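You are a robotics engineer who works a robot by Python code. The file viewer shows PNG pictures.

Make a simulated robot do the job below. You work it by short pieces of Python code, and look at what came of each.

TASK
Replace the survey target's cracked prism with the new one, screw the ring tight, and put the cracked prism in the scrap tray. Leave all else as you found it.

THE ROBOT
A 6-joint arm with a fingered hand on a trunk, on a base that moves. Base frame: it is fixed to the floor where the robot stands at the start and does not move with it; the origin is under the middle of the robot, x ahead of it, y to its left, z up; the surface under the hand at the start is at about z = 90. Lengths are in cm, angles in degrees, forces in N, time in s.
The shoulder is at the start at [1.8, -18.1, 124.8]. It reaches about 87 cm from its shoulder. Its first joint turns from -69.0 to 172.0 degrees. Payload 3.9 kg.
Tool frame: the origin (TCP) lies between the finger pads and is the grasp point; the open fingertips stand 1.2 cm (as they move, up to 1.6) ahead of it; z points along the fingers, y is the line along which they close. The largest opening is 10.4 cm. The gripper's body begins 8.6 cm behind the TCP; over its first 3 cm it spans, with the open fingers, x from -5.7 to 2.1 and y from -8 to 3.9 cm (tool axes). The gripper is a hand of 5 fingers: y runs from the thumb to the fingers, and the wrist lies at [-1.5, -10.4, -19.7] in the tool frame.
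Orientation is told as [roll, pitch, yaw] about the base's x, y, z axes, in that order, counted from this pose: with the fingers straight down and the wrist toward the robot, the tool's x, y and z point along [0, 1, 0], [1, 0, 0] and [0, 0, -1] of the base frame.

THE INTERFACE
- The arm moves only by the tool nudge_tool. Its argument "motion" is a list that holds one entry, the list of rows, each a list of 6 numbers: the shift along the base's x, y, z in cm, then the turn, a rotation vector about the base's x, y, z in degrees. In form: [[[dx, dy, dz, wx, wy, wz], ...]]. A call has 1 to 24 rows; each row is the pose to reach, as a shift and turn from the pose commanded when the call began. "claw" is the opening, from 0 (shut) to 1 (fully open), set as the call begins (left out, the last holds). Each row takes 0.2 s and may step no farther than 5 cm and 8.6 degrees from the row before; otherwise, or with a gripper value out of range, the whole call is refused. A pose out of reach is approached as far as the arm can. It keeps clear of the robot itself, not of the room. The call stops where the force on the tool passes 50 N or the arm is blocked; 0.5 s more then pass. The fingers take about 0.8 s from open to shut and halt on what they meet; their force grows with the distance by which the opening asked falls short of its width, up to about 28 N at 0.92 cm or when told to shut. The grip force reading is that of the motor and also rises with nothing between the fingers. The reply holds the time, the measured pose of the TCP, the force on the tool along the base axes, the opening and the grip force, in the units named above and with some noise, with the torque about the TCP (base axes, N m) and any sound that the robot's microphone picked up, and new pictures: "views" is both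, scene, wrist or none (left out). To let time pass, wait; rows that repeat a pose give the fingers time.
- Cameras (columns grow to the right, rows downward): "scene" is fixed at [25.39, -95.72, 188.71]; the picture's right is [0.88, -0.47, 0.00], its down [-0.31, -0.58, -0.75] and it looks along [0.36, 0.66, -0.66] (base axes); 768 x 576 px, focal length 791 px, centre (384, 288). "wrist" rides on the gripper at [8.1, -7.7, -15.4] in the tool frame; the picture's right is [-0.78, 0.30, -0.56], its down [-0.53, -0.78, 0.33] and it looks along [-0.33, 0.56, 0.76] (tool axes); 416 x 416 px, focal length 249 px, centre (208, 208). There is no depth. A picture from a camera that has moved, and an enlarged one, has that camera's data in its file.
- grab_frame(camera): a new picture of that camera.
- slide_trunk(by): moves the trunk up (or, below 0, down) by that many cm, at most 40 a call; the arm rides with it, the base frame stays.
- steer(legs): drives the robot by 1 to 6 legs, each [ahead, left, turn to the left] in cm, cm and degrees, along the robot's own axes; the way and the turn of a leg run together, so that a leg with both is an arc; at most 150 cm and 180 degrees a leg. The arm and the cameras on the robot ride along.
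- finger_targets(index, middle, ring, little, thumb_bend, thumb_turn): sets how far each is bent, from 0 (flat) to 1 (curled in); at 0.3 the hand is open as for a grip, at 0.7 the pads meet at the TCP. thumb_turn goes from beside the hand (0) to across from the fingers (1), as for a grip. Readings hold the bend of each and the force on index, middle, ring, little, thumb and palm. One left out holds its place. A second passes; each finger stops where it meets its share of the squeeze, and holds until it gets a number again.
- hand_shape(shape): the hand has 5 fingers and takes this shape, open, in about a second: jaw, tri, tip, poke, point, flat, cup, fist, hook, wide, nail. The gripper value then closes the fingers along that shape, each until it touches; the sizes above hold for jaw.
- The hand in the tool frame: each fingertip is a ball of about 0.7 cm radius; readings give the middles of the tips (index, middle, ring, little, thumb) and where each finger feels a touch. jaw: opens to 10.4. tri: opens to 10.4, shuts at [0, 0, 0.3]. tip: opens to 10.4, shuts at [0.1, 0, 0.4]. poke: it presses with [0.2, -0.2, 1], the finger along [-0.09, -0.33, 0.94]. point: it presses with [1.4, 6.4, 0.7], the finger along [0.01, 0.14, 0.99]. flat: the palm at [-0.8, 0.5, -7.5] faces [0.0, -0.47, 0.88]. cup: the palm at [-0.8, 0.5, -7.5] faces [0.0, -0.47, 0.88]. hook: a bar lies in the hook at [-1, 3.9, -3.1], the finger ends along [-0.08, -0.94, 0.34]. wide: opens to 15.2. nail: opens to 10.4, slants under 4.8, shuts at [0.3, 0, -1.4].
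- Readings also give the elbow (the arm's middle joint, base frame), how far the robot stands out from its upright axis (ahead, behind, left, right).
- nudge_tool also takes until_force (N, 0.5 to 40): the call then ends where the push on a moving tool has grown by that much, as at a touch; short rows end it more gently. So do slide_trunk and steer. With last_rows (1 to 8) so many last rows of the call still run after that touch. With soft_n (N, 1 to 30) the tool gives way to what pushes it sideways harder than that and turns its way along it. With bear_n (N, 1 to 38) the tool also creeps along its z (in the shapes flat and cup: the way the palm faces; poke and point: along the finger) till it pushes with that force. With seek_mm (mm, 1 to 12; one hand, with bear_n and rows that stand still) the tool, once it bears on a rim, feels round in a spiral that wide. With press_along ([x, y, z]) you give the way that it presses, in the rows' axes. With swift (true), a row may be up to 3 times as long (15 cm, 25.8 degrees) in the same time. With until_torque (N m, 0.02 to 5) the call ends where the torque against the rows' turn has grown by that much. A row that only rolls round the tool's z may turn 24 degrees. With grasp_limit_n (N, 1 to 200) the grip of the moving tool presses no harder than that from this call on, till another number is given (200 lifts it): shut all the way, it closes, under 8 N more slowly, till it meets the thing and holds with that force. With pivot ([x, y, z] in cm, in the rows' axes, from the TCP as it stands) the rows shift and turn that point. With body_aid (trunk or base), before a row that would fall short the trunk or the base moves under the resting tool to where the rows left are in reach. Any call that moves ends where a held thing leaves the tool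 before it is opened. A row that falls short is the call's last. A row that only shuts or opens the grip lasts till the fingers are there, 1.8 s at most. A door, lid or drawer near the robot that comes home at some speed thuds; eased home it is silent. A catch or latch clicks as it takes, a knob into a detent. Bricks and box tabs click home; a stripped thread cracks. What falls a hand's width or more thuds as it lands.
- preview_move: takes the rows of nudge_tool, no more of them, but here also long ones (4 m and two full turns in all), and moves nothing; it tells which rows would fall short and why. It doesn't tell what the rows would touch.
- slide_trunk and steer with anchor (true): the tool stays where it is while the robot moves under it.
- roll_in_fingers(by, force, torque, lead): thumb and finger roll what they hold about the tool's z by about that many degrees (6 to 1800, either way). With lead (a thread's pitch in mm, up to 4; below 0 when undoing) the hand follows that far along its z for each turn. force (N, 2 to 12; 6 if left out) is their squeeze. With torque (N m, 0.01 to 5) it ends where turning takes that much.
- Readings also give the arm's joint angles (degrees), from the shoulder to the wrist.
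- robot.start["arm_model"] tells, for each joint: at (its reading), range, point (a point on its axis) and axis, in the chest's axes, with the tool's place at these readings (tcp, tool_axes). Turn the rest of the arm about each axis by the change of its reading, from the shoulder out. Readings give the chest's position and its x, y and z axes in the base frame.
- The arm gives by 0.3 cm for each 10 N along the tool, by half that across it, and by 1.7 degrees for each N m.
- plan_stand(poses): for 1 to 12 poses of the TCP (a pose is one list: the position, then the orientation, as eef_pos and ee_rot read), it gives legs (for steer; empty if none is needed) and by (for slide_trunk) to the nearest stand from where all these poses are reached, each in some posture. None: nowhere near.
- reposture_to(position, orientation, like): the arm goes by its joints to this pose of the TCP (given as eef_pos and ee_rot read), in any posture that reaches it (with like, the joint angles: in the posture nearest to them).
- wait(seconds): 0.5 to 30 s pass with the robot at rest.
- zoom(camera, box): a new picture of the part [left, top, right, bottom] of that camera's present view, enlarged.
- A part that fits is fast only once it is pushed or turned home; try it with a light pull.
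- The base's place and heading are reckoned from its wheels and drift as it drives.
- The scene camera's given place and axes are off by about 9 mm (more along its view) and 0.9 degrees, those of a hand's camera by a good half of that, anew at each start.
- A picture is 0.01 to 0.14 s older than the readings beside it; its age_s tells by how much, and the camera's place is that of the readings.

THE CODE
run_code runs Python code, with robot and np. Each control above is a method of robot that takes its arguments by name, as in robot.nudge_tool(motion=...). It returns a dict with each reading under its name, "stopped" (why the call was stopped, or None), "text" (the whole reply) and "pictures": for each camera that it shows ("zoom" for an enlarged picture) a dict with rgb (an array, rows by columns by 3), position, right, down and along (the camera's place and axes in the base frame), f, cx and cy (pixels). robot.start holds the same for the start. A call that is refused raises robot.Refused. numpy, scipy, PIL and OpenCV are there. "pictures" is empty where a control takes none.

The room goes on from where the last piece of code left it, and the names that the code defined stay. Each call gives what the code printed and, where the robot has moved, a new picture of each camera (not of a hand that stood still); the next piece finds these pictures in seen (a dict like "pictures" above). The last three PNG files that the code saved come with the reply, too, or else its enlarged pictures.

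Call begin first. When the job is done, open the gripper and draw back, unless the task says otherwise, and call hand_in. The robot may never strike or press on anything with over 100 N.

Request:
begin()

```text
The code runs in /workdir/runs/start0.
time: 0.0
eef_pos: [60.74, 5.69, 126.0]
ee_rot: [-0.2, -0.1, -0.2]
force: [-1.6, 0.5, -0.8]
moment: [0.0, 0.01, -0.02]
finger_gap: 10.37
gripper_force: 0.0
shape: jaw
bend: [0.3, 0.3, 0.3, 0.3, 0.3, 0.97]
finger forces: [0.0, 0.0, 0.1, 0.0, 0.0, 0.0]
fingertips: [[0.59, 5.83, 0.28], [-1.04, 5.84, 0.39], [-2.72, 5.91, 0.03], [-4.27, 5.74, -1.88], [0.0, -5.88, 0.17]]
joint angles: [81.6, -20.3, 0.0, 68.2, 163.7, 111.9, -172.1]
elbow: [33.03, -6.62, 122.44]
trunk travel left (down, up): [-35.2, 10.5]
robot x, y, heading: [-0.16, -0.11, -0.1]
stands out: [68.3, 31.9, 29.1, 28.4]
chest position: [-1.88, -0.05, 124.82]
chest axes: [[0.9995, 0.0, -0.0326], [0.0, 1.0, 0.0008], [0.0326, -0.0008, 0.9995]]
at 0 s; pictures: scene, wrist
```

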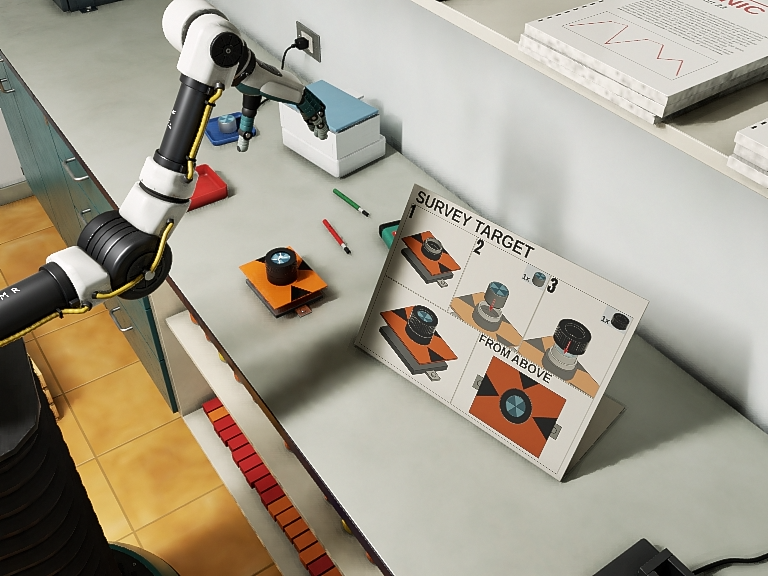

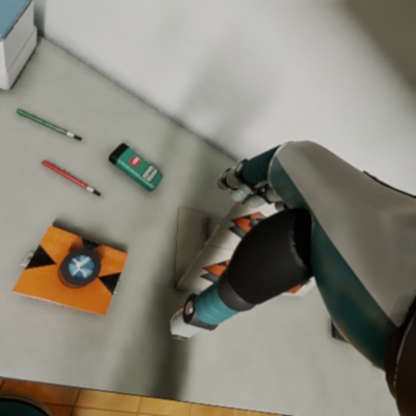

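```python
from PIL import Image
import json
print(robot.start.keys())
print(robot.start["arm_model"])
def save(p,name):
    Image.fromarray(np.asarray(p['rgb']).astype(np.uint8)).save(name)
r=robot.zoom(camera='scene',box=[350,170,660,490]); save(r['pictures']['zoom'],'a.png')
r=robot.zoom(camera='scene',box=[225,225,345,330]); save(r['pictures']['zoom'],'b.png')
r=robot.zoom(camera='scene',box=[160,90,290,220]); save(r['pictures']['zoom'],'c.png')
print({k:v for k,v in r['pictures']['zoom'].items() if k!='rgb'})
print({k:v for k,v in robot.start['pictures']['wrist'].items() if k!='rgb'})
```

```text
dict_keys(['stopped', 'text', 'time', 'eef_pos', 'ee_rot', 'force', 'moment', 'finger_gap', 'gripper_force', 'shape', 'bend', 'finger forces', 'fingertips', 'joint angles', 'elbow', 'trunk travel left (down, up)', 'robot x, y, heading', 'stands out', 'chest position', 'chest axes', 'pictures', 'arm_model'])
{'at': [81.62, -20.31, 0.0, 68.16, 163.74, 111.94, -172.1], 'range': [[-66.0, 170.0], [-23.0, 147.0], [0.0, 0.0], [2.0, 144.0], [-164.0, 164.0], [-115.0, 115.0], [-172.0, 172.0]], 'point': [[3.74, -11.06, 0.11], [3.74, -18.03, 0.12], [12.96, -14.59, -1.22], [34.89, -6.55, -1.4], [41.94, -4.33, 5.55], [51.17, 4.46, 22.88], [54.63, 4.43, 18.61]], 'axis': [[0.0, -1.0, 0.0008], [-0.1437, -0.0008, -0.9896], [0.0, 0.0, 0.0], [0.3435, -0.9379, -0.0492], [0.4787, 0.1298, 0.8683], [-0.1035, 0.9905, -0.091], [0.6298, -0.0056, -0.7767]], 'slides': [False, False, False, False, False, False, False], 'tcp': [62.31, 5.84, 3.53], 'tool_axes': [[0.0033, 1.0, -0.0045], [0.9994, -0.0031, 0.0356], [0.0355, -0.0047, -0.9994]]}
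{'position': array([ 25.39, -95.72, 188.71]), 'right': array([ 0.8806, -0.4738,  0.    ]), 'down': array([-0.3117, -0.5794, -0.753 ]), 'along': array([ 0.3568,  0.6632, -0.658 ]), 'f': 3506.0, 'cx': 1088.5, 'cy': 877.3, 'age_s': 0.031}
{'position': array([ 53.13,  13.84, 141.54]), 'right': array([ 0.2932, -0.7755,  0.5591]), 'down': array([-0.7784, -0.5332, -0.3314]), 'along': array([ 0.5551, -0.338 , -0.7601]), 'f': 249.4, 'cx': 208.0, 'cy': 208.0, 'age_s': 0.037}
at 0 s; pictures: a.png, b.png, c.png
```

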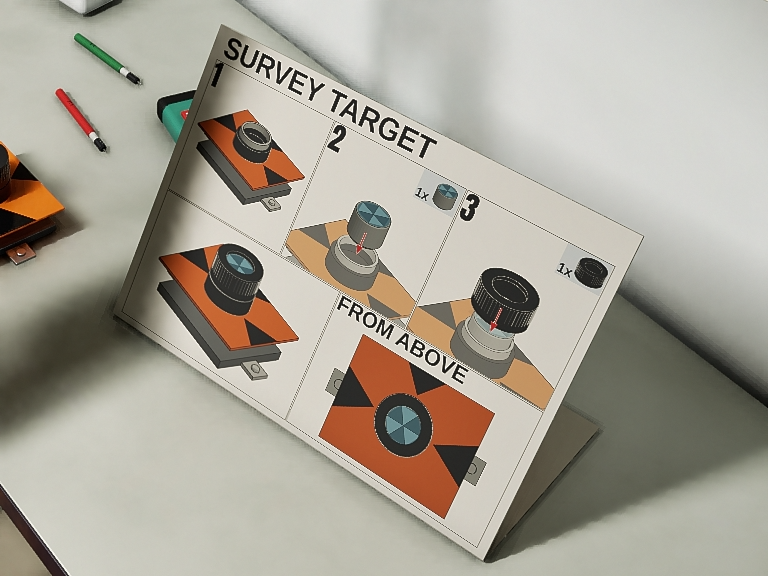

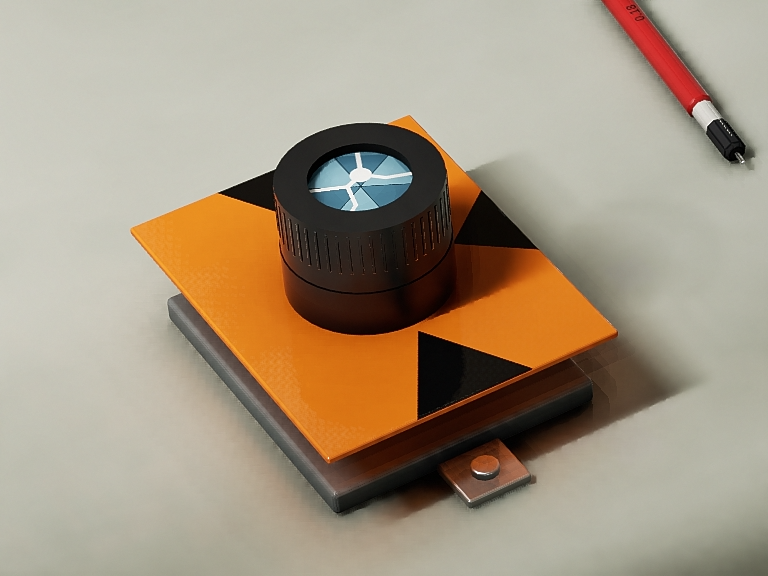

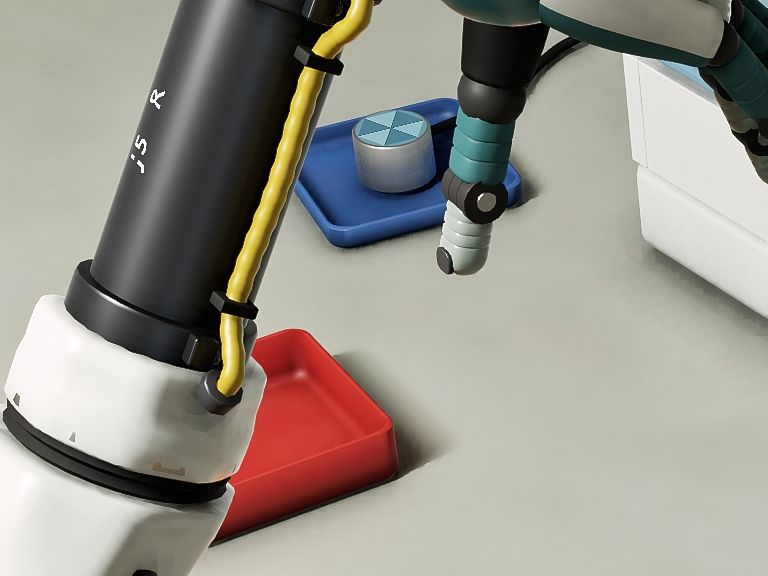

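```python
from scipy.spatial.transform import Rotation as Rot
def ray(p,u,v):
    d=np.array(p['along'])+np.array(p['right'])*(u-p['cx'])/p['f']+np.array(p['down'])*(v-p['cy'])/p['f']
    return np.array(p['position'],float),d/np.linalg.norm(d)
def onz(p,u,v,z):
    o,d=ray(p,u,v); return o+d*(z-o[2])/d[2]
def proj(p,X):
    d=np.array(X,float)-np.array(p['position'])
    return np.array([p['cx']+p['f']*d@p['right']/(d@p['along']),p['cy']+p['f']*d@p['down']/(d@p['along'])])
def tri(obs):
    A=np.zeros((3,3));b=np.zeros(3)
    for p,u,v in obs:
        o,d=ray(p,u,v);M=np.eye(3)-np.outer(d,d);A+=M;b+=M@o
    X=np.linalg.solve(A,b)
    return X,[np.round(proj(p,X)-[u,v],1) for p,u,v in obs]
S0=robot.start['pictures']['scene'];W0=robot.start['pictures']['wrist']
print(tri([(S0,281.3,258.2),(W0,80,267)]))
print(tri([(S0,350.5,254),(W0,101,195)]))
print(onz(S0,300.7,313,90),onz(S0,227,125,91),onz(S0,200,188,90))
r=robot.zoom(camera='scene',box=[445,250,565,350]); save(r['pictures']['zoom'],'a.png')
r=robot.zoom(camera='scene',box=[520,295,640,395]); save(r['pictures']['zoom'],'b.png')
r=robot.zoom(camera='scene',box=[370,205,490,305]); save(r['pictures']['zoom'],'c.png')
```

```text
(array([61.70188481, 11.28569106, 98.44848604]), [array([-0.7,  0.3]), array([ 0.6, -0.7])])
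(array([77.4020023 , 14.99891237, 90.87482279]), [array([-0.2,  0.1]), array([ 0.1, -0.2])])
[62.2007266   4.86947726 90.        ] [73.24332225 74.59241319 91.        ] [58.96199496 52.75419262 90.        ]
at 0 s; pictures: a.png, b.png, c.png
```

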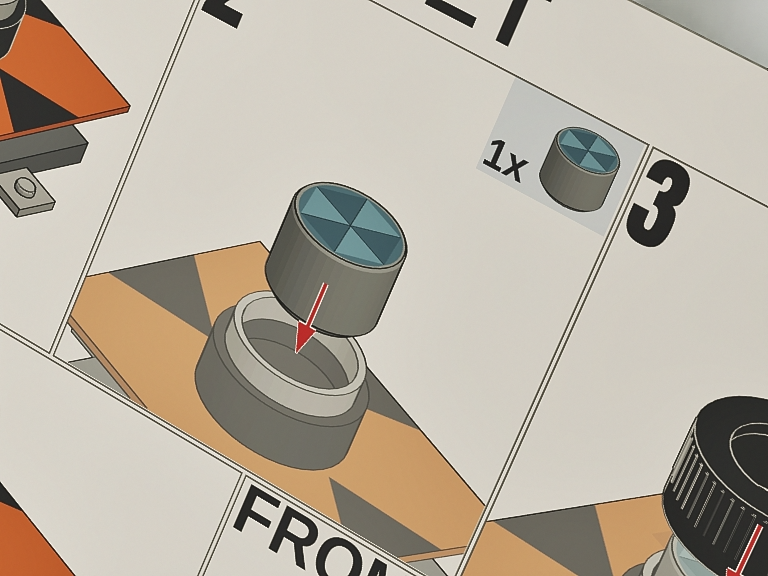

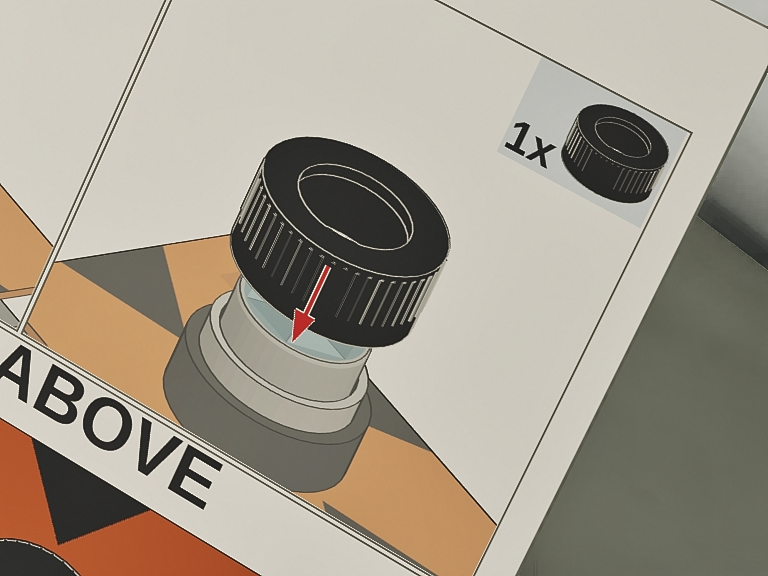

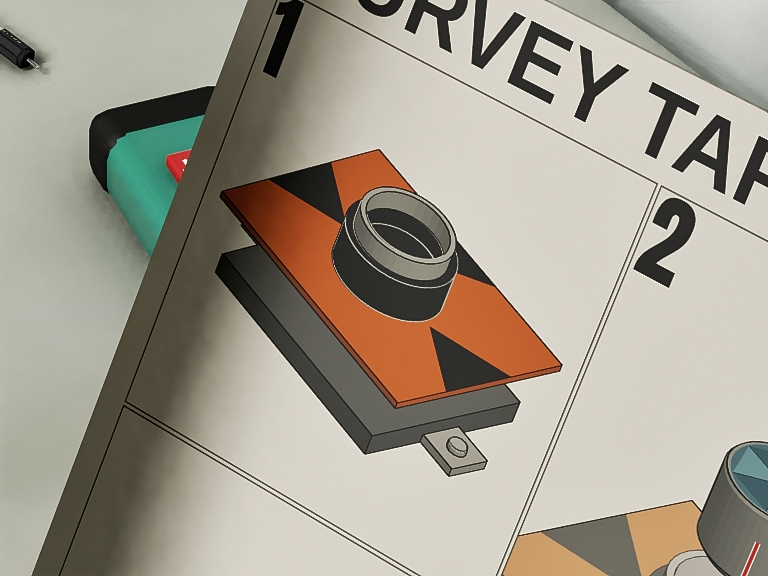

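```python
from scipy.optimize import least_squares
AM=robot.start['arm_model']
q0=np.array(AM['at']);rng=np.array(AM['range']);P=np.array(AM['point']);AX=np.array(AM['axis'])
R0=np.array([[0,1,0],[1,0,0],[0,0,-1.]]).T
def Rtool(rpy): return Rot.from_euler('xyz',rpy,degrees=True).as_matrix()@R0
def fk(q,st):
    R=np.eye(3);t=np.zeros(3);pts=[]
    for i in range(7):
        pts.append(R@P[i]+t)
        if np.linalg.norm(AX[i])<.5: continue
        Ri=Rot.from_rotvec(AX[i]/np.linalg.norm(AX[i])*np.radians(q[i]-q0[i])).as_matrix()
        t=t+R@(P[i]-Ri@P[i]);R=R@Ri
    C=np.array(st['chest axes']).T;c=np.array(st['chest position'])
    return C@(R@np.array(AM['tcp'])+t)+c, C@R@np.array(AM['tool_axes']).T, [C@p+c for p in pts]
print(fk(q0,robot.start)[:2])
idx=[0,1,3,4,5,6]
def ik(pos,rpy,st,seed):
    Rt=Rtool(rpy)
    def f(x):
        q=np.zeros(7);q[idx]=x;p,R,_=fk(q,st)
        return np.r_[p-pos,Rot.from_matrix(R@Rt.T).as_rotvec()*30]
    s=least_squares(f,np.clip(np.array(seed,float)[idx],rng[idx,0]+.1,rng[idx,1]-.1),bounds=(rng[idx,0],rng[idx,1]))
    q=np.zeros(7);q[idx]=s.x
    return np.round(q),round(np.linalg.norm(s.fun),2)
for yaw in [-60,-30,0,30,60,90,120]:
  for z in [97.5,115]:
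    print(yaw,z,ik(np.array([61.7,11.3,z]),[0,0,yaw],robot.start,q0),ik(np.array([61.7,11.3,z]),[0,0,yaw],robot.start,[60,-10,0,68,-16,-100,8]))
print(onz(S0,354,345,90),onz(S0,562,481,90),onz(S0,626,408,90))
for z in [105,110,115]: print(onz(S0,415,184,z),onz(S0,649,302,z))
print('edge',onz(S0,170,280,90),onz(S0,385,570,90),onz(S0,20,80,90))
```

```text
(array([ 60.513923,   5.787176, 126.321601]), array([[ 0.00315165,  1.00006086,  0.00290181],
       [ 1.0000036 , -0.00312848, -0.00390048],
       [-0.00380533,  0.00299928, -1.00006136]]))
-60 97.5 (array([ 87., -23.,   0.,   2., 150.,  83., -96.]), np.float64(6.95)) (array([ 82., -23.,   0.,   2., -25., -78.,  85.]), np.float64(15.89))
-60 115 (array([ 104.,  -23.,    0.,    3.,  156.,   98., -103.]), np.float64(6.5)) (array([101., -23.,   0.,   2., -16., -94.,  79.]), np.float64(15.82))
-30 97.5 (array([  87.,  -23.,    0.,    2.,  153.,   69., -122.]), np.float64(5.7)) (array([ 82., -23.,   0.,   2., -20., -64.,  56.]), np.float64(14.1))
-30 115 (array([ 105.,  -23.,    0.,    2.,  161.,   84., -129.]), np.float64(4.94)) (array([102., -23.,   0.,   2., -10., -81.,  51.]), np.float64(13.85))
0 97.5 (array([  51.,  -23.,    0.,   66.,  160.,   81., -171.]), np.float64(3.09)) (array([ 83., -23.,   0.,   2.,  -7., -55.,  22.]), np.float64(11.4))
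0 115 (array([  72.,  -23.,    0.,   63.,  163.,   99., -169.]), np.float64(2.71)) (array([103., -23.,   0.,   2.,   1., -73.,  22.]), np.float64(10.97))
30 97.5 (array([  83.,  -23.,    0.,    2.,  164.,   51., -172.]), np.float64(9.93)) (array([ 60., -23.,   0.,  49.,   4., -76., -15.]), np.float64(7.52))
30 115 (array([  82.,  -23.,    0.,   39.,  164.,   87., -172.]), np.float64(12.93)) (array([ 80., -23.,   0.,  46.,   8., -92.,  -7.]), np.float64(7.3))
60 97.5 (array([  80.,  -23.,    0.,    2.,  164.,   44., -172.]), np.float64(23.27)) (array([ 62., -23.,   0.,  46.,  16., -82., -41.]), np.float64(3.11))
60 115 (array([  97.,  -23.,    0.,    2.,  164.,   58., -172.]), np.float64(26.28)) (array([ 81., -23.,   0.,  46.,  21., -96., -31.]), np.float64(2.86))
90 97.5 (array([ 80., -22.,   0.,  16.,  30., -81., -70.]), np.float64(0.22)) (array([ 80., -22.,   0.,  16.,  30., -81., -70.]), np.float64(0.22))
90 115 (array([  94.,  -23.,    0.,    2.,  164.,   49., -172.]), np.float64(40.7)) (array([ 96., -21.,   0.,  17.,  36., -94., -60.]), np.float64(0.42))
120 97.5 (array([ 80., -22.,   0.,  16.,  32., -95., -95.]), np.float64(4.53)) (array([ 80., -22.,   0.,  16.,  32., -95., -95.]), np.float64(4.53))
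120 115 (array([  95.,  -21.,    0.,   18.,   40., -106.,  -84.]), np.float64(4.73)) (array([  95.,  -21.,    0.,   18.,   40., -106.,  -84.]), np.float64(4.73))
[67.10048518 -7.10140003 90.        ] [ 81.5512526  -47.01307874  90.        ] [ 99.38380824 -40.69719985  90.        ]
[ 90.11757308  12.21124443 105.        ] [105.96627886 -34.08650345 105.        ]
[ 86.25139382   5.76450901 110.        ] [101.15345609 -37.76787346 110.        ]
[ 82.38521457  -0.68222641 115.        ] [ 96.34063332 -41.44924346 115.        ]
edge [43.87585753 25.27083002 90.        ] [ 51.6917492  -47.11710515  90.        ] [ 32.6108209  126.01224593  90.        ]
at 0 s; pictures: none, as the robot has not moved
```

```python
def stand(x,y,h,dz=0):
    Rz=Rot.from_euler('z',h,degrees=True).as_matrix()
    C=Rz@np.array(robot.start['chest axes']).T
    return {'chest axes':C.T,'chest position':Rz@np.array([-1.72,0.06,124.82+dz])+[x,y,0]}
def marg(q): return np.min(np.minimum(q-rng[:,0],rng[:,1]-q)[idx])
for s in [(-3,40,6),(-4,55,6),(-2,60,20),(-2,65,25)]:
  st=stand(*s)
  print('stand',s)
  for nm,pos in [('tgt',[61.7,11.3,97.5]),('red',[58,53,94]),('blue',[73,74,92])]:
    for yaw in [-90,-60,-30,0,30,60,90]:
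        a=ik(np.array(pos),[0,0,yaw],st,[40,10,0,68,160,80,-150]);b=ik(np.array(pos),[0,0,yaw],st,[40,10,0,68,0,-80,0])
        if a[1]<.1 or b[1]<.1: print('  ',nm,yaw,a[0] if a[1]<.1 else '-',b[0] if b[1]<.1 else '-')
print(robot.plan_stand(poses=[[61.7,11.3,97.5,0,0,-20],[58,53,94,0,0,10],[73,74,92,0,0,30]])['text'])
print(onz(S0,30,230,0),onz(S0,80,450,0),onz(S0,175,410,0),onz(S0,130,545,25))
```

```text
stand (-3, 40, 6)
   tgt -90 [  58.   13.    0.   61.  148.  111. -108.] [  60.    2.    0.   45.  -37. -103.   86.]
   tgt -60 [  48.   18.    0.   77.  163.  102. -132.] [ 49.   4.   0.  66. -30. -95.  56.]
   tgt -30 - [ 43.   9.   0.  80. -12. -89.  29.]
   tgt 0 - [ 41.  17.   0.  84.  14. -87.   3.]
   tgt 30 - [ 46.  24.   0.  78.  37. -89. -25.]
   tgt 60 - [ 57.  24.   0.  58.  49. -98. -58.]
   red 90 - [ 65. -19.   0.  39.  26. -88. -66.]
stand (-4, 55, 6)
   tgt -90 [  66.   27.    0.   41.  156.   95. -112.] [ 68.  16.   0.  25. -30. -87.  81.]
   tgt -60 - [ 53.  20.   0.  55. -16. -85.  51.]
   tgt -30 - [ 47.  27.   0.  66.   6. -80.  23.]
   tgt 0 - [ 48.  33.   0.  65.  30. -77.  -8.]
   tgt 30 - [ 62.  35.   0.  43.  45. -82. -47.]
   red -90 [ 64. -15.   0.  42. 135. 112. -85.] -
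   red -60 [  48.  -17.    0.   72.  131.  103. -121.] -
   red -30 [  40.  -13.    0.   86.  146.   93. -150.] -
   red 0 - [ 38. -22.   0.  80. -26. -81.   9.]
   red 30 - [ 40. -14.   0.  83.  -0. -87. -19.]
   red 60 - [ 46.  -7.   0.  76.  22. -95. -43.]
   red 90 - [  58.   -4.    0.   56.   35. -102.  -70.]
stand (-2, 60, 20)
   tgt -90 - [ 45.  42.   0.  55.  -8. -99.  79.]
   tgt -60 - [ 27.  52.   0.  75.  14. -90.  63.]
   tgt -30 - [  8.  69.   0.  83.  42. -68.  48.]
   tgt 0 - [  2.  79.   0.  78.  72. -51.  11.]
   tgt 30 - [ 31.  66.   0.  57.  79. -74. -41.]
   red -60 - [  37.   -8.    0.   80.  -45. -105.   68.]
   red -30 - [ 31.  -6.   0.  94. -33. -96.  40.]
   red 0 - [ 27.   2.   0. 103. -10. -93.  16.]
   red 30 - [ 26.  13.   0. 106.  19. -93.  -4.]
   red 60 - [ 30.  21.   0.  99.  44. -96. -28.]
   red 90 - [  40.   22.    0.   85.   57. -107.  -56.]
stand (-2, 65, 25)
   tgt -90 - [ 38.  54.   0.  52.   4. -95.  80.]
   tgt -60 - [  4.  74.   0.  74.  38. -76.  75.]
   tgt 30 [ 46.  69.   0.  31.  74. -79. -60.] [ 46.  69.   0.  31.  74. -79. -60.]
   red -60 - [  32.    5.    0.   90.  -35. -111.   67.]
   red -30 - [  24.   10.    0.  103.  -20. -102.   45.]
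   red 0 - [ 18.  22.   0. 112.   6. -94.  28.]
   red 30 - [ 15.  37.   0. 112.  37. -84.   9.]
   red 60 [-49. 123.   0.  97.  19.  15.  76.] [ 19.  44.   0. 104.  62. -83. -21.]
   red 90 - [  31.   40.    0.   90.   73. -100.  -54.]
   blue -30 [  68.    3.    0.   29.  151.   74. -125.] -
   blue 0 - [ 58.  -3.   0.  40. -20. -64.  31.]
   blue 30 - [ 58.   2.   0.  45.   5. -65.  -7.]
legs: None
by: None
[ 20.91241936 191.54584634   0.        ] [14.85955509 73.11102781  0.        ] [43.95566475 74.68595435  0.        ] [20.47467302 18.02706071 25.        ]
at 0 s; pictures: scene, wrist
```

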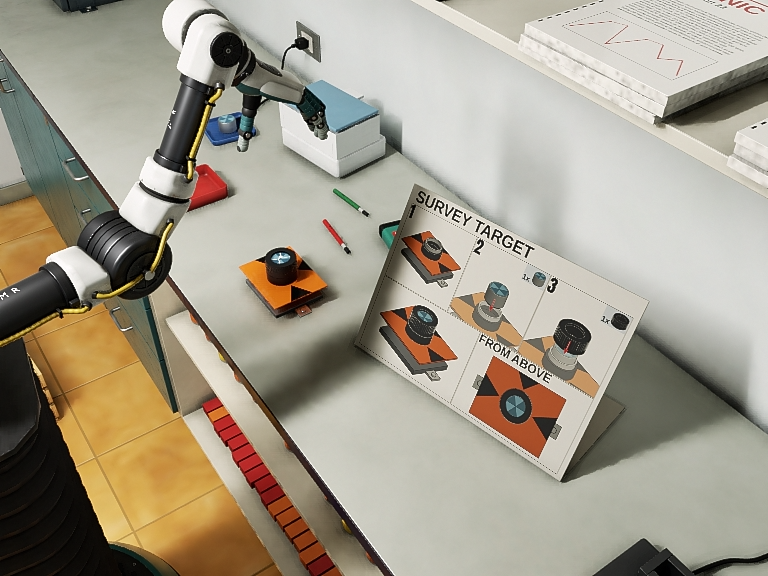

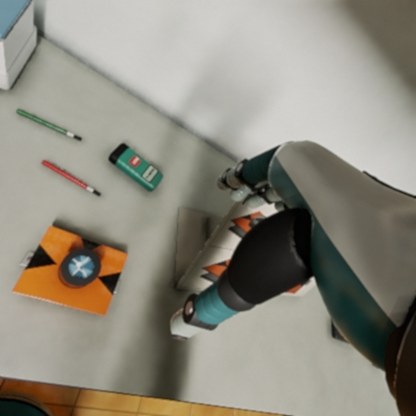

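```python
def show(r,keys=('stopped','time','eef_pos','ee_rot','force','moment','finger_gap','gripper_force','finger forces','joint angles')):
    global last
    last=r
    print(' | '.join(f"{k}={np.round(r[k],2).tolist() if k!='stopped' else r[k]}" for k in keys if k in r))
r=robot.steer(legs=[[0,0,6.3],[2,42,0]])
print(r['text']); last=r
```

```text
time: 3.8
eef_pos: [56.87, 54.79, 126.16]
ee_rot: [-0.2, 0.0, 6.6]
force: [-0.3, 1.0, -0.3]
moment: [0.03, -0.02, 0.03]
finger_gap: 10.37
gripper_force: 0.1
shape: jaw
bend: [0.3, 0.3, 0.3, 0.3, 0.3, 0.97]
finger forces: [0.0, 0.0, 0.1, 0.1, 0.0, 0.1]
fingertips: [[0.59, 5.83, 0.28], [-1.04, 5.84, 0.39], [-2.72, 5.91, 0.03], [-4.27, 5.74, -1.88], [0.0, -5.88, 0.17]]
joint angles: [81.6, -20.3, 0.0, 68.2, 163.8, 112.0, -172.1]
elbow: [30.59, 38.98, 122.16]
trunk travel left (down, up): [-35.2, 10.5]
robot x, y, heading: [-2.72, 42.16, 6.6]
stands out: [68.3, 32.2, 29.1, 29.6]
chest position: [-4.7, 41.74, 124.86]
chest axes: [[0.9927, 0.1162, -0.0326], [-0.1163, 0.9932, 0.0003], [0.0324, 0.0035, 0.9995]]
at 4 s; pictures: scene, wrist
```

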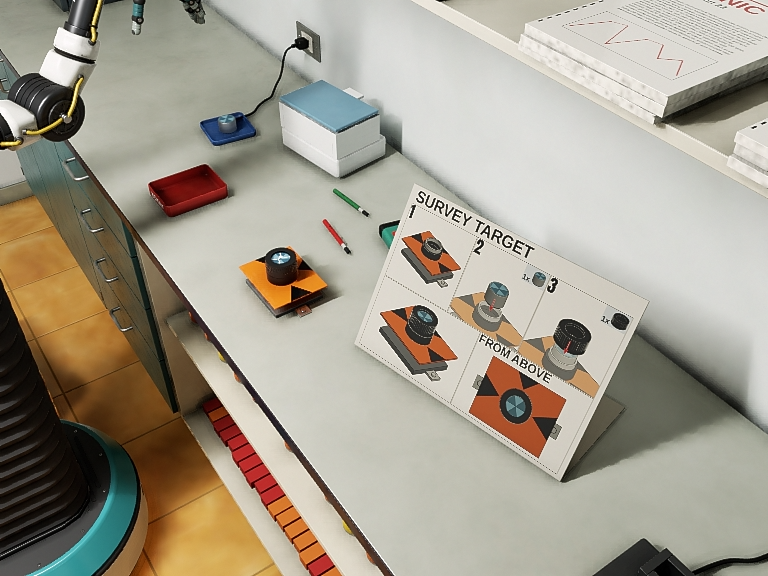

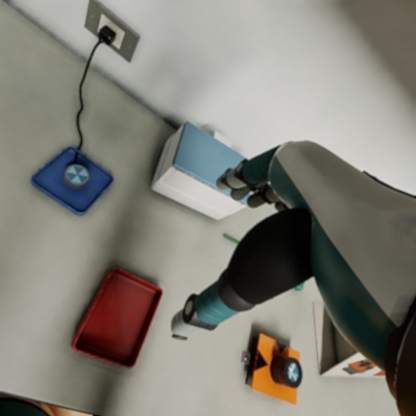

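```python
W1=seen['wrist'];S1=seen['scene']
def Z(cam,box,name=None):
    p=robot.zoom(camera=cam,box=[int(round(b)) for b in box])['pictures']['zoom']
    if name: save(p,name)
    return p
Zb=Z('scene',[175,75,303,171],'a.png')
Zr=Z('scene',[125,140,253,236],'b.png')
Zw=Z('wrist',[25,125,125,225],'c.png')
```

```text
at 4 s; pictures: a.png, b.png, c.png
```

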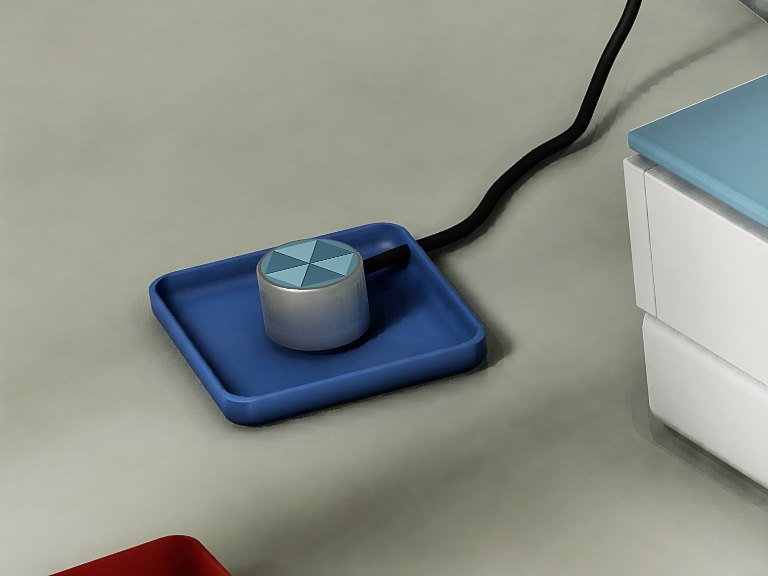

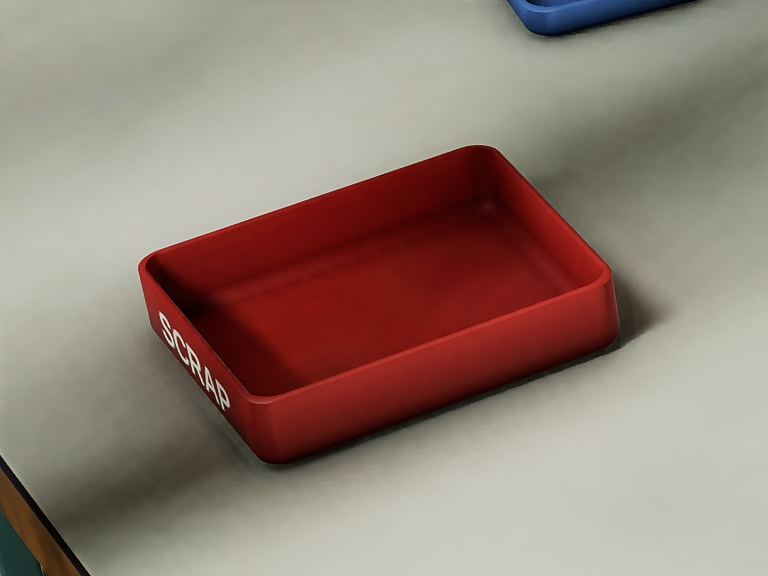

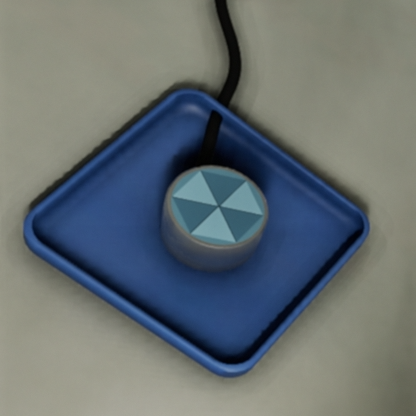

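```python
print(tri([(Zb,309.5,262),(Zw,218.5,206)]))
print('wall',onz(S0,400,152,90),onz(S0,768,425,90))
q,e=ik(np.array([52,22,122]),[0,0,0],last,[60,10,0,68,0,-90,0]);print(q,e)
try:
    r=robot.reposture_to(position=[52,22,122],orientation=[0,0,0],like=q.tolist());print(r['text']);last=r
except robot.Refused as ex: print(ex)
```

```text
(array([71.78097661, 71.31079511, 94.24713233]), [array([-14.8,  11.1]), array([ 11.2, -12. ])])
wall [105.3498308  44.9362548  90.       ] [116.81299727 -54.03048713  90.        ]
[  60.    2.    0.  101.   -7. -115.    1.] 7.08
it found no way there; nothing moved
at 4 s; pictures: scene, wrist
```

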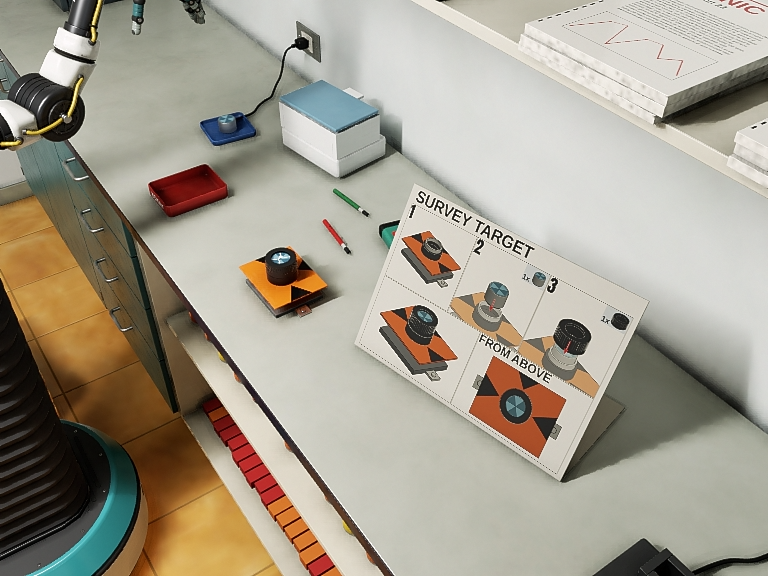

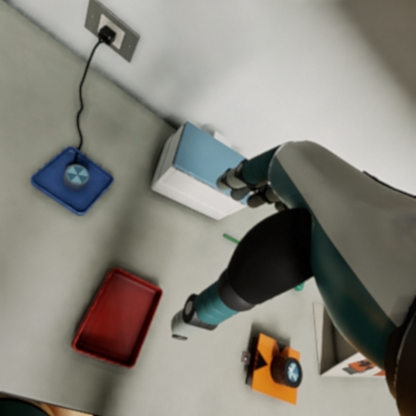

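```python
for pos,o in [([60,28,116],[0,0,0]),([62,30,120],[0,0,10]),([62,35,120],[0,-15,10]),([60,35,122],[0,-30,10])]:
    q,e=ik(np.array(pos),o,last,[60,10,0,68,0,-90,0]);print(pos,o,q,e)
    if e>.1: continue
    try:
        r=robot.reposture_to(position=pos,orientation=o,like=q.tolist());print(r['text']);last=r;break
    except robot.Refused as ex: print(ex)
```

```text
[60, 28, 116] [0, 0, 0] [  62.   -4.    0.   87.   -8. -111.    4.] 0.0
it found no way there; nothing moved
[62, 30, 120] [0, 0, 10] [  71.   -4.    0.   79.   -1. -111.   -1.] 0.0
it found no way there; nothing moved
[62, 35, 120] [0, -15, 10] [  62.  -12.    0.   92.  -10. -100.   -2.] 0.0
it found no way there; nothing moved
[60, 35, 122] [0, -30, 10] [ 53. -16.   0. 107. -12. -91.  -6.] 0.0
it found no way there; nothing moved
at 4 s; pictures: scene, wrist
```

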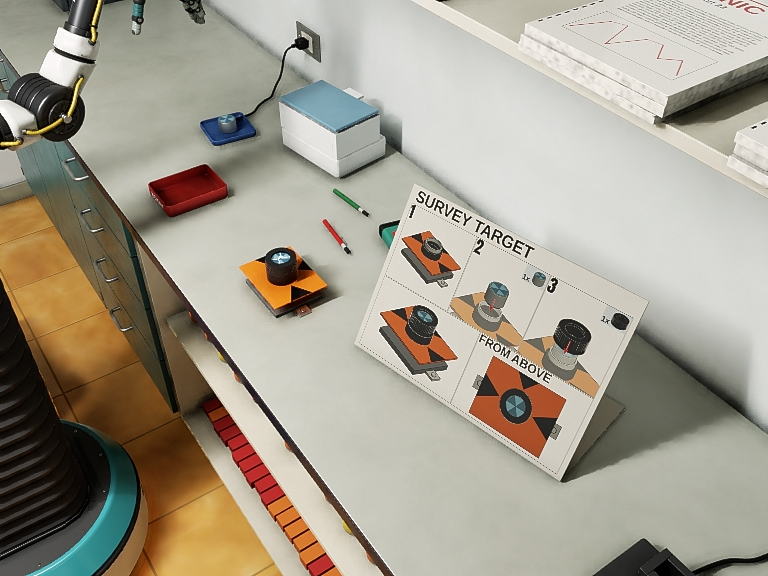

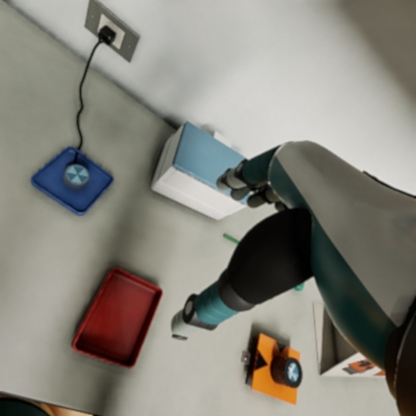

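```python
def rpy_of(R): return Rot.from_matrix(R@R0.T).as_euler('xyz',degrees=True)
qa=np.array(last['joint angles'])
way=[qa,np.array([65,-10,0,92,150,70,-150.]),np.array([60,-5,0,98,110,30,-110.]),np.array([60,-5,0,98,50,-25,-50.]),np.array([60,-5,0,95,10,-70,-10.]),np.array([62,-4,0,87,-8,-108,4.])]
for a,b in zip(way[:-1],way[1:]):
    for s in [0,.5,1]:
        p,R,pts=fk(a+(b-a)*s,last);print(np.round(p),np.round(rpy_of(R)),np.round(pts[5]))
    print()
for z in [125,135,145]: print(onz(S0,410,0,z),onz(S0,768,195,z))
```

```text
[ 57.  55. 126.] [-0. -0.  7.] [ 46.  52. 146.]
[ 65.  48. 129.] [ 12. -24. -13.] [ 47.  47. 142.]
[ 69.  40. 134.] [ 32. -45. -37.] [ 47.  42. 138.]

[ 69.  40. 134.] [ 32. -45. -37.] [ 47.  42. 138.]
[ 69.  32. 142.] [ 69. -57. -80.] [ 49.  39. 136.]
[ 66.  29. 149.] [ 117.  -59. -124.] [ 50.  35. 134.]

[ 66.  29. 149.] [ 117.  -59. -124.] [ 50.  35. 134.]
[ 62.  34. 153.] [ 170.  -60. -162.] [ 51.  32. 134.]
[ 64.  40. 148.] [-131.  -72.  154.] [ 50.  29. 134.]

[ 64.  40. 148.] [-131.  -72.  154.] [ 50.  29. 134.]
[ 68.  40. 139.] [-42. -70.  68.] [ 49.  28. 135.]
[ 68.  36. 129.] [ -4. -47.  24.] [ 48.  27. 135.]

[ 68.  36. 129.] [ -4. -47.  24.] [ 48.  27. 135.]
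[ 66.  32. 121.] [  0. -24.  13.] [ 49.  27. 135.]
[ 61.  28. 116.] [ 0. -2.  0.] [ 50.  26. 135.]

[108.22269245  46.73897178 125.        ] [117.20924054 -39.63168543 125.        ]
[ 95.22117111  24.37843626 135.        ] [102.79717956 -48.4353763  135.        ]
[ 82.21964977   2.01790074 145.        ] [ 88.38511857 -57.23906718 145.        ]
at 4 s; pictures: none, as the robot has not moved
```

```python
for q in way[1:]:
    p,R,_=fk(q,last)
    try:
        r=robot.reposture_to(position=np.round(p,2).tolist(),orientation=np.round(rpy_of(R),2).tolist(),like=q.tolist());show(r)
        if r['stopped']: break
    except robot.Refused as ex: print(q,ex);break
```

```text
[  65.  -10.    0.   92.  150.   70. -150.] it found no way there; nothing moved
at 4 s; pictures: scene, wrist
```

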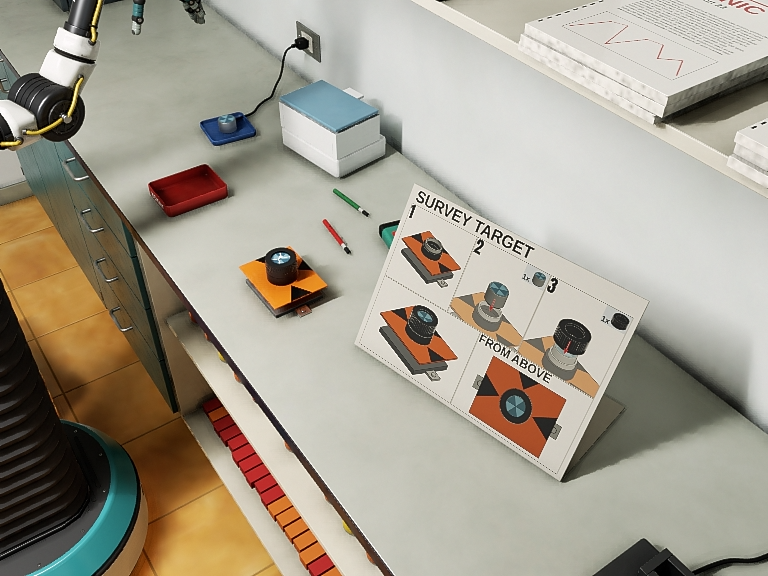

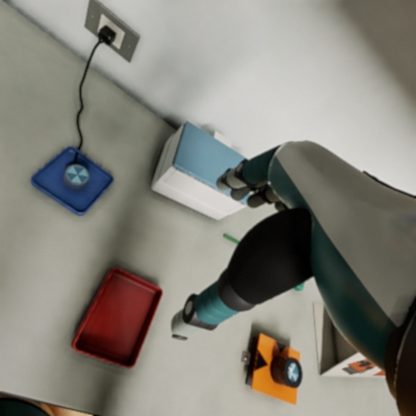

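```python
def rows_to(pos,rpy,step=3.0,astep=6.0,cur=None,hold=0):
    cur=cur or last
    p0=np.array(cur['eef_pos']);Rc=Rtool(cur['ee_rot'])
    d=np.array(pos,float)-p0
    w=Rot.from_matrix(Rtool(rpy)@Rc.T).as_rotvec(degrees=True)
    n=int(max(1,np.ceil(np.linalg.norm(d)/step),np.ceil(np.linalg.norm(w)/astep)))
    rows=[np.r_[d*k/n,w*k/n].round(3).tolist() for k in range(1,n+1)]
    return rows+[rows[-1]]*hold
p,R,_=fk(way[1],last)
rows=rows_to(p,rpy_of(R))
print(robot.preview_move(motion=[rows])['text'])
```

```text
every row is in reach
fingertips at the last pose, as now bent (base frame): [[72.5, 37.7, 138.4], [72.3, 36.1, 137.8], [71.6, 34.5, 137.4], [69.6, 33.2, 137.8], [65.7, 42.2, 130.0]]
at 4 s; pictures: scene, wrist
```

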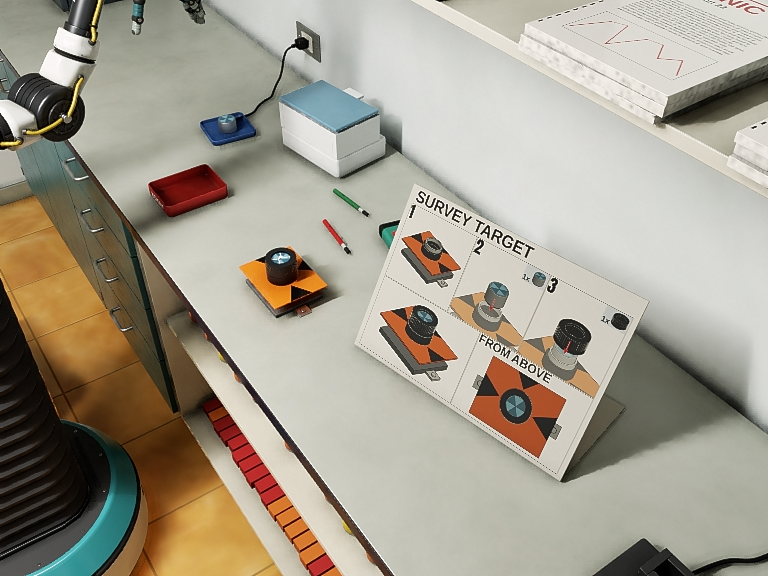

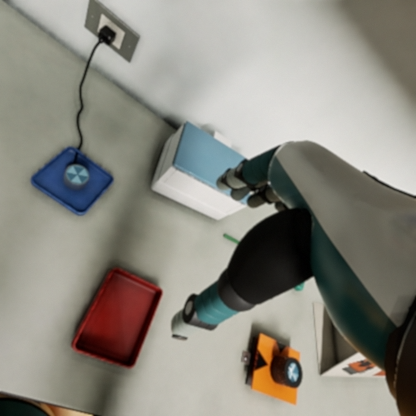

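```python
r=robot.nudge_tool(motion=[rows]);show(r)
for q in way[2:]:
    p,R,_=fk(q,last)
    try:
        r=robot.reposture_to(position=np.round(p,2).tolist(),orientation=np.round(rpy_of(R),2).tolist(),like=q.tolist());show(r)
        if r['stopped']: break
    except robot.Refused as ex: print(q,ex);break
```

```text
stopped=None | time=7.4 | eef_pos=[68.84, 39.64, 134.28] | ee_rot=[31.8, -44.7, -36.9] | force=[0.3, 0.7, -0.3] | moment=[0.02, 0.01, -0.01] | finger_gap=10.37 | gripper_force=0.0 | finger forces=[0.1, 0.0, 0.0, 0.0, 0.1, 0.0] | joint angles=[64.9, -10.6, 0.0, 92.9, 149.6, 70.5, -150.6]
stopped=None | time=9.0 | eef_pos=[65.86, 28.59, 148.5] | ee_rot=[116.8, -59.4, -124.2] | force=[0.0, 0.2, -0.7] | moment=[-0.01, 0.01, 0.0] | finger_gap=10.37 | gripper_force=0.1 | finger forces=[0.1, 0.1, 0.1, 0.0, 0.0, 0.1] | joint angles=[60.1, -5.1, 0.0, 98.5, 111.0, 30.1, -110.9]
stopped=None | time=11.4 | eef_pos=[64.3, 39.7, 147.99] | ee_rot=[-130.4, -72.1, 153.2] | force=[0.6, -0.1, 0.5] | moment=[0.01, 0.01, 0.03] | finger_gap=10.37 | gripper_force=0.0 | finger forces=[0.0, 0.0, 0.0, 0.0, 0.0, 0.1] | joint angles=[60.3, -5.4, 0.0, 98.5, 48.3, -25.7, -48.6]
stopped=None | time=13.2 | eef_pos=[68.08, 35.48, 128.77] | ee_rot=[-3.8, -46.8, 23.7] | force=[0.4, -0.7, 0.2] | moment=[0.02, 0.0, 0.01] | finger_gap=10.37 | gripper_force=0.0 | finger forces=[0.1, 0.0, 0.0, 0.1, 0.0, 0.0] | joint angles=[60.0, -5.3, 0.0, 95.5, 9.7, -70.6, -9.8]
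stopped=None | time=14.9 | eef_pos=[61.11, 27.84, 115.44] | ee_rot=[0.3, -2.5, 0.0] | force=[0.2, -0.6, -0.6] | moment=[0.0, 0.01, -0.03] | finger_gap=10.37 | gripper_force=0.0 | finger forces=[0.0, 0.0, 0.0, 0.0, 0.0, 0.0] | joint angles=[61.7, -4.3, 0.0, 87.9, -8.5, -108.3, 4.0]
at 15 s; pictures: scene, wrist
```

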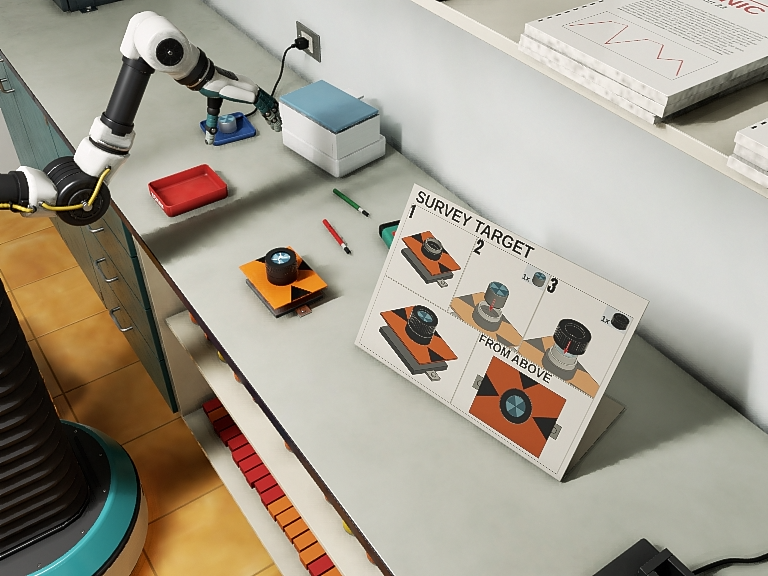

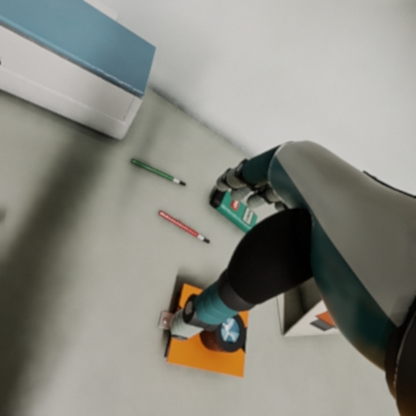

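```python
def goto(pos,rpy,step=3.0,astep=6.0,fix=True,quiet=False,**kw):
    global last
    rows=rows_to(pos,rpy,step,astep)
    while len(rows)>24:
        r=robot.nudge_tool(motion=[rows[:24]],**kw);last=r
        if r['stopped']: show(r);return r
        rows=rows_to(pos,rpy,step,astep)
    r=robot.nudge_tool(motion=[rows],**kw);last=r
    if fix and not r['stopped']:
        e=np.linalg.norm(np.array(r['eef_pos'])-pos);ea=Rot.from_matrix(Rtool(rpy)@Rtool(r['ee_rot']).T).magnitude()*57.3
        if 0.07<e<1.5 or (0.35<ea and e<1.5):
            kw.pop('claw',None)
            r=robot.nudge_tool(motion=[rows_to(pos,rpy,hold=1)],**kw);last=r
    if not quiet or r['stopped']: show(r)
    return r
def zoom_at(cam,X,half,name=None):
    p=robot.grab_frame(camera=cam)['pictures'][cam]
    u,v=proj(p,X)
    H,Wd=p['rgb'].shape[:2]
    hx=half*Wd/H
    u=np.clip(u,hx,Wd-hx);v=np.clip(v,half,H-half)
    return Z(cam,[u-hx,v-half,u+hx,v+half],name)
T=np.array([61.7,11.3,98.5])
views=[]
for i,(pos,o) in enumerate([([61.7,11.3,107],[0,0,0]),([61.7,9,104],[0,0,40]),([63,9,104],[0,0,-40])]):
    goto(np.array(pos),o)
    p=zoom_at('wrist',T,75,f'v{i}.png');views.append((p,last))
```

```text
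stopped=None | time=17.2 | eef_pos=[61.71, 11.3, 106.99] | ee_rot=[-0.1, 0.2, -0.1] | force=[0.4, 0.0, -0.4] | moment=[0.01, 0.0, 0.01] | finger_gap=10.38 | gripper_force=0.1 | finger forces=[0.0, 0.1, 0.1, 0.0, 0.0, 0.0] | joint angles=[51.4, 20.9, 0.0, 86.4, 16.4, -99.5, 3.3]
stopped=None | time=19.7 | eef_pos=[61.65, 8.91, 103.87] | ee_rot=[0.2, 0.1, 40.0] | force=[-0.5, 0.2, -0.6] | moment=[-0.04, 0.06, -0.01] | finger_gap=10.38 | gripper_force=0.2 | finger forces=[0.1, 0.0, 0.0, 0.0, 0.1, 0.0] | joint angles=[55.3, 30.5, 0.0, 71.7, 47.6, -98.1, -34.7]
stopped=None | time=23.6 | eef_pos=[63.16, 9.02, 104.0] | ee_rot=[-0.2, 0.2, -40.0] | force=[0.4, 0.0, -0.1] | moment=[-0.02, -0.01, 0.0] | finger_gap=10.38 | gripper_force=0.0 | finger forces=[0.0, 0.0, 0.0, 0.0, 0.0, 0.0] | joint angles=[53.2, 12.9, 0.0, 73.6, -14.3, -95.7, 33.2]
at 24 s; pictures: scene, wrist, v0.png, v1.png, v2.png
```

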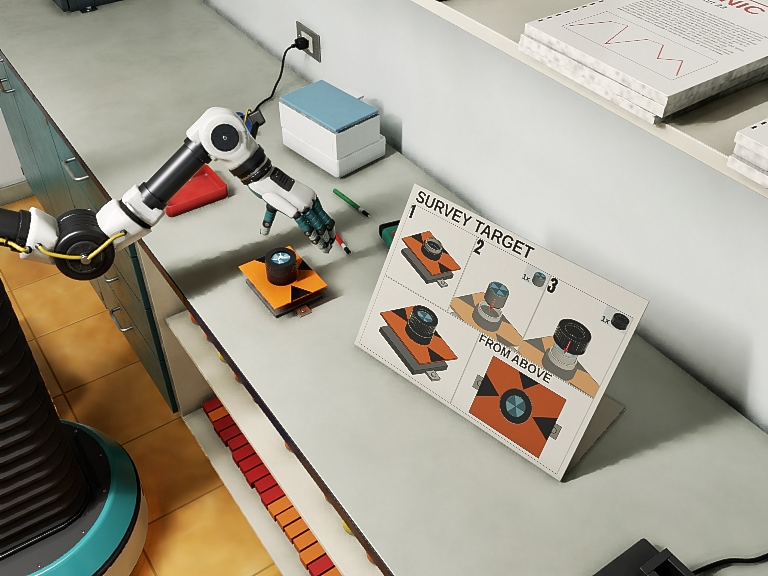

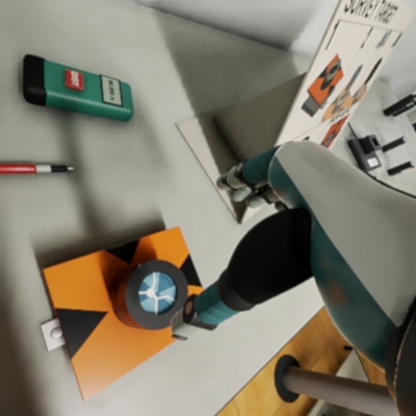

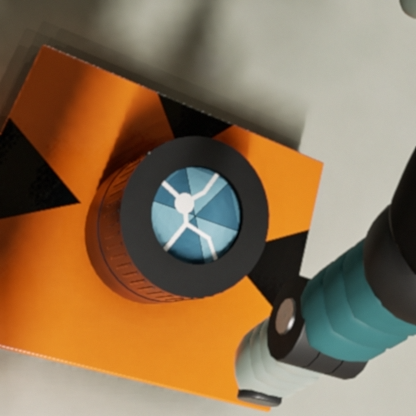

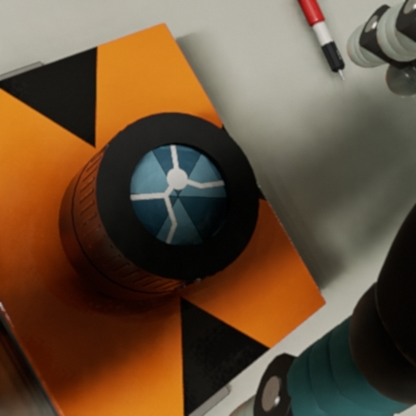

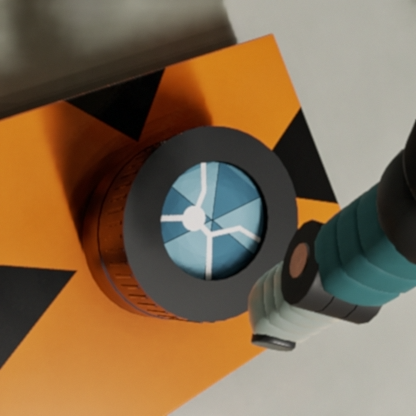

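```python
import cv2
for i,(pos,o) in enumerate([([60,6,110],[0,0,-30]),([54,6,103],[0,0,0]),([57,3,103],[0,-15,15]),([64,8,106],[0,12,20]),([62,4,108],[15,0,0]),([63,12,108],[-12,0,50])]):
    goto(np.array(pos),o,quiet=True)
    r=robot.wait(seconds=.5);last=r
    p=zoom_at('wrist',T,75);views.append((p,last))
im=[np.asarray(v[0]['rgb']).astype(np.uint8) for v in views]
Image.fromarray(np.vstack([np.hstack(im[3:6]),np.hstack(im[6:9])])).save('a.png')
show(last)
```

```text
stopped=None | time=40.1 | eef_pos=[62.97, 12.01, 107.82] | ee_rot=[-11.9, -0.1, 50.3] | force=[-0.5, 0.8, -0.2] | moment=[0.01, -0.01, -0.01] | finger_gap=10.38 | gripper_force=0.0 | finger forces=[0.0, 0.0, 0.0, 0.0, 0.0, 0.0] | joint angles=[57.2, 25.7, 0.0, 77.9, 41.8, -100.2, -44.5]
at 40 s; pictures: scene, wrist, a.png
```

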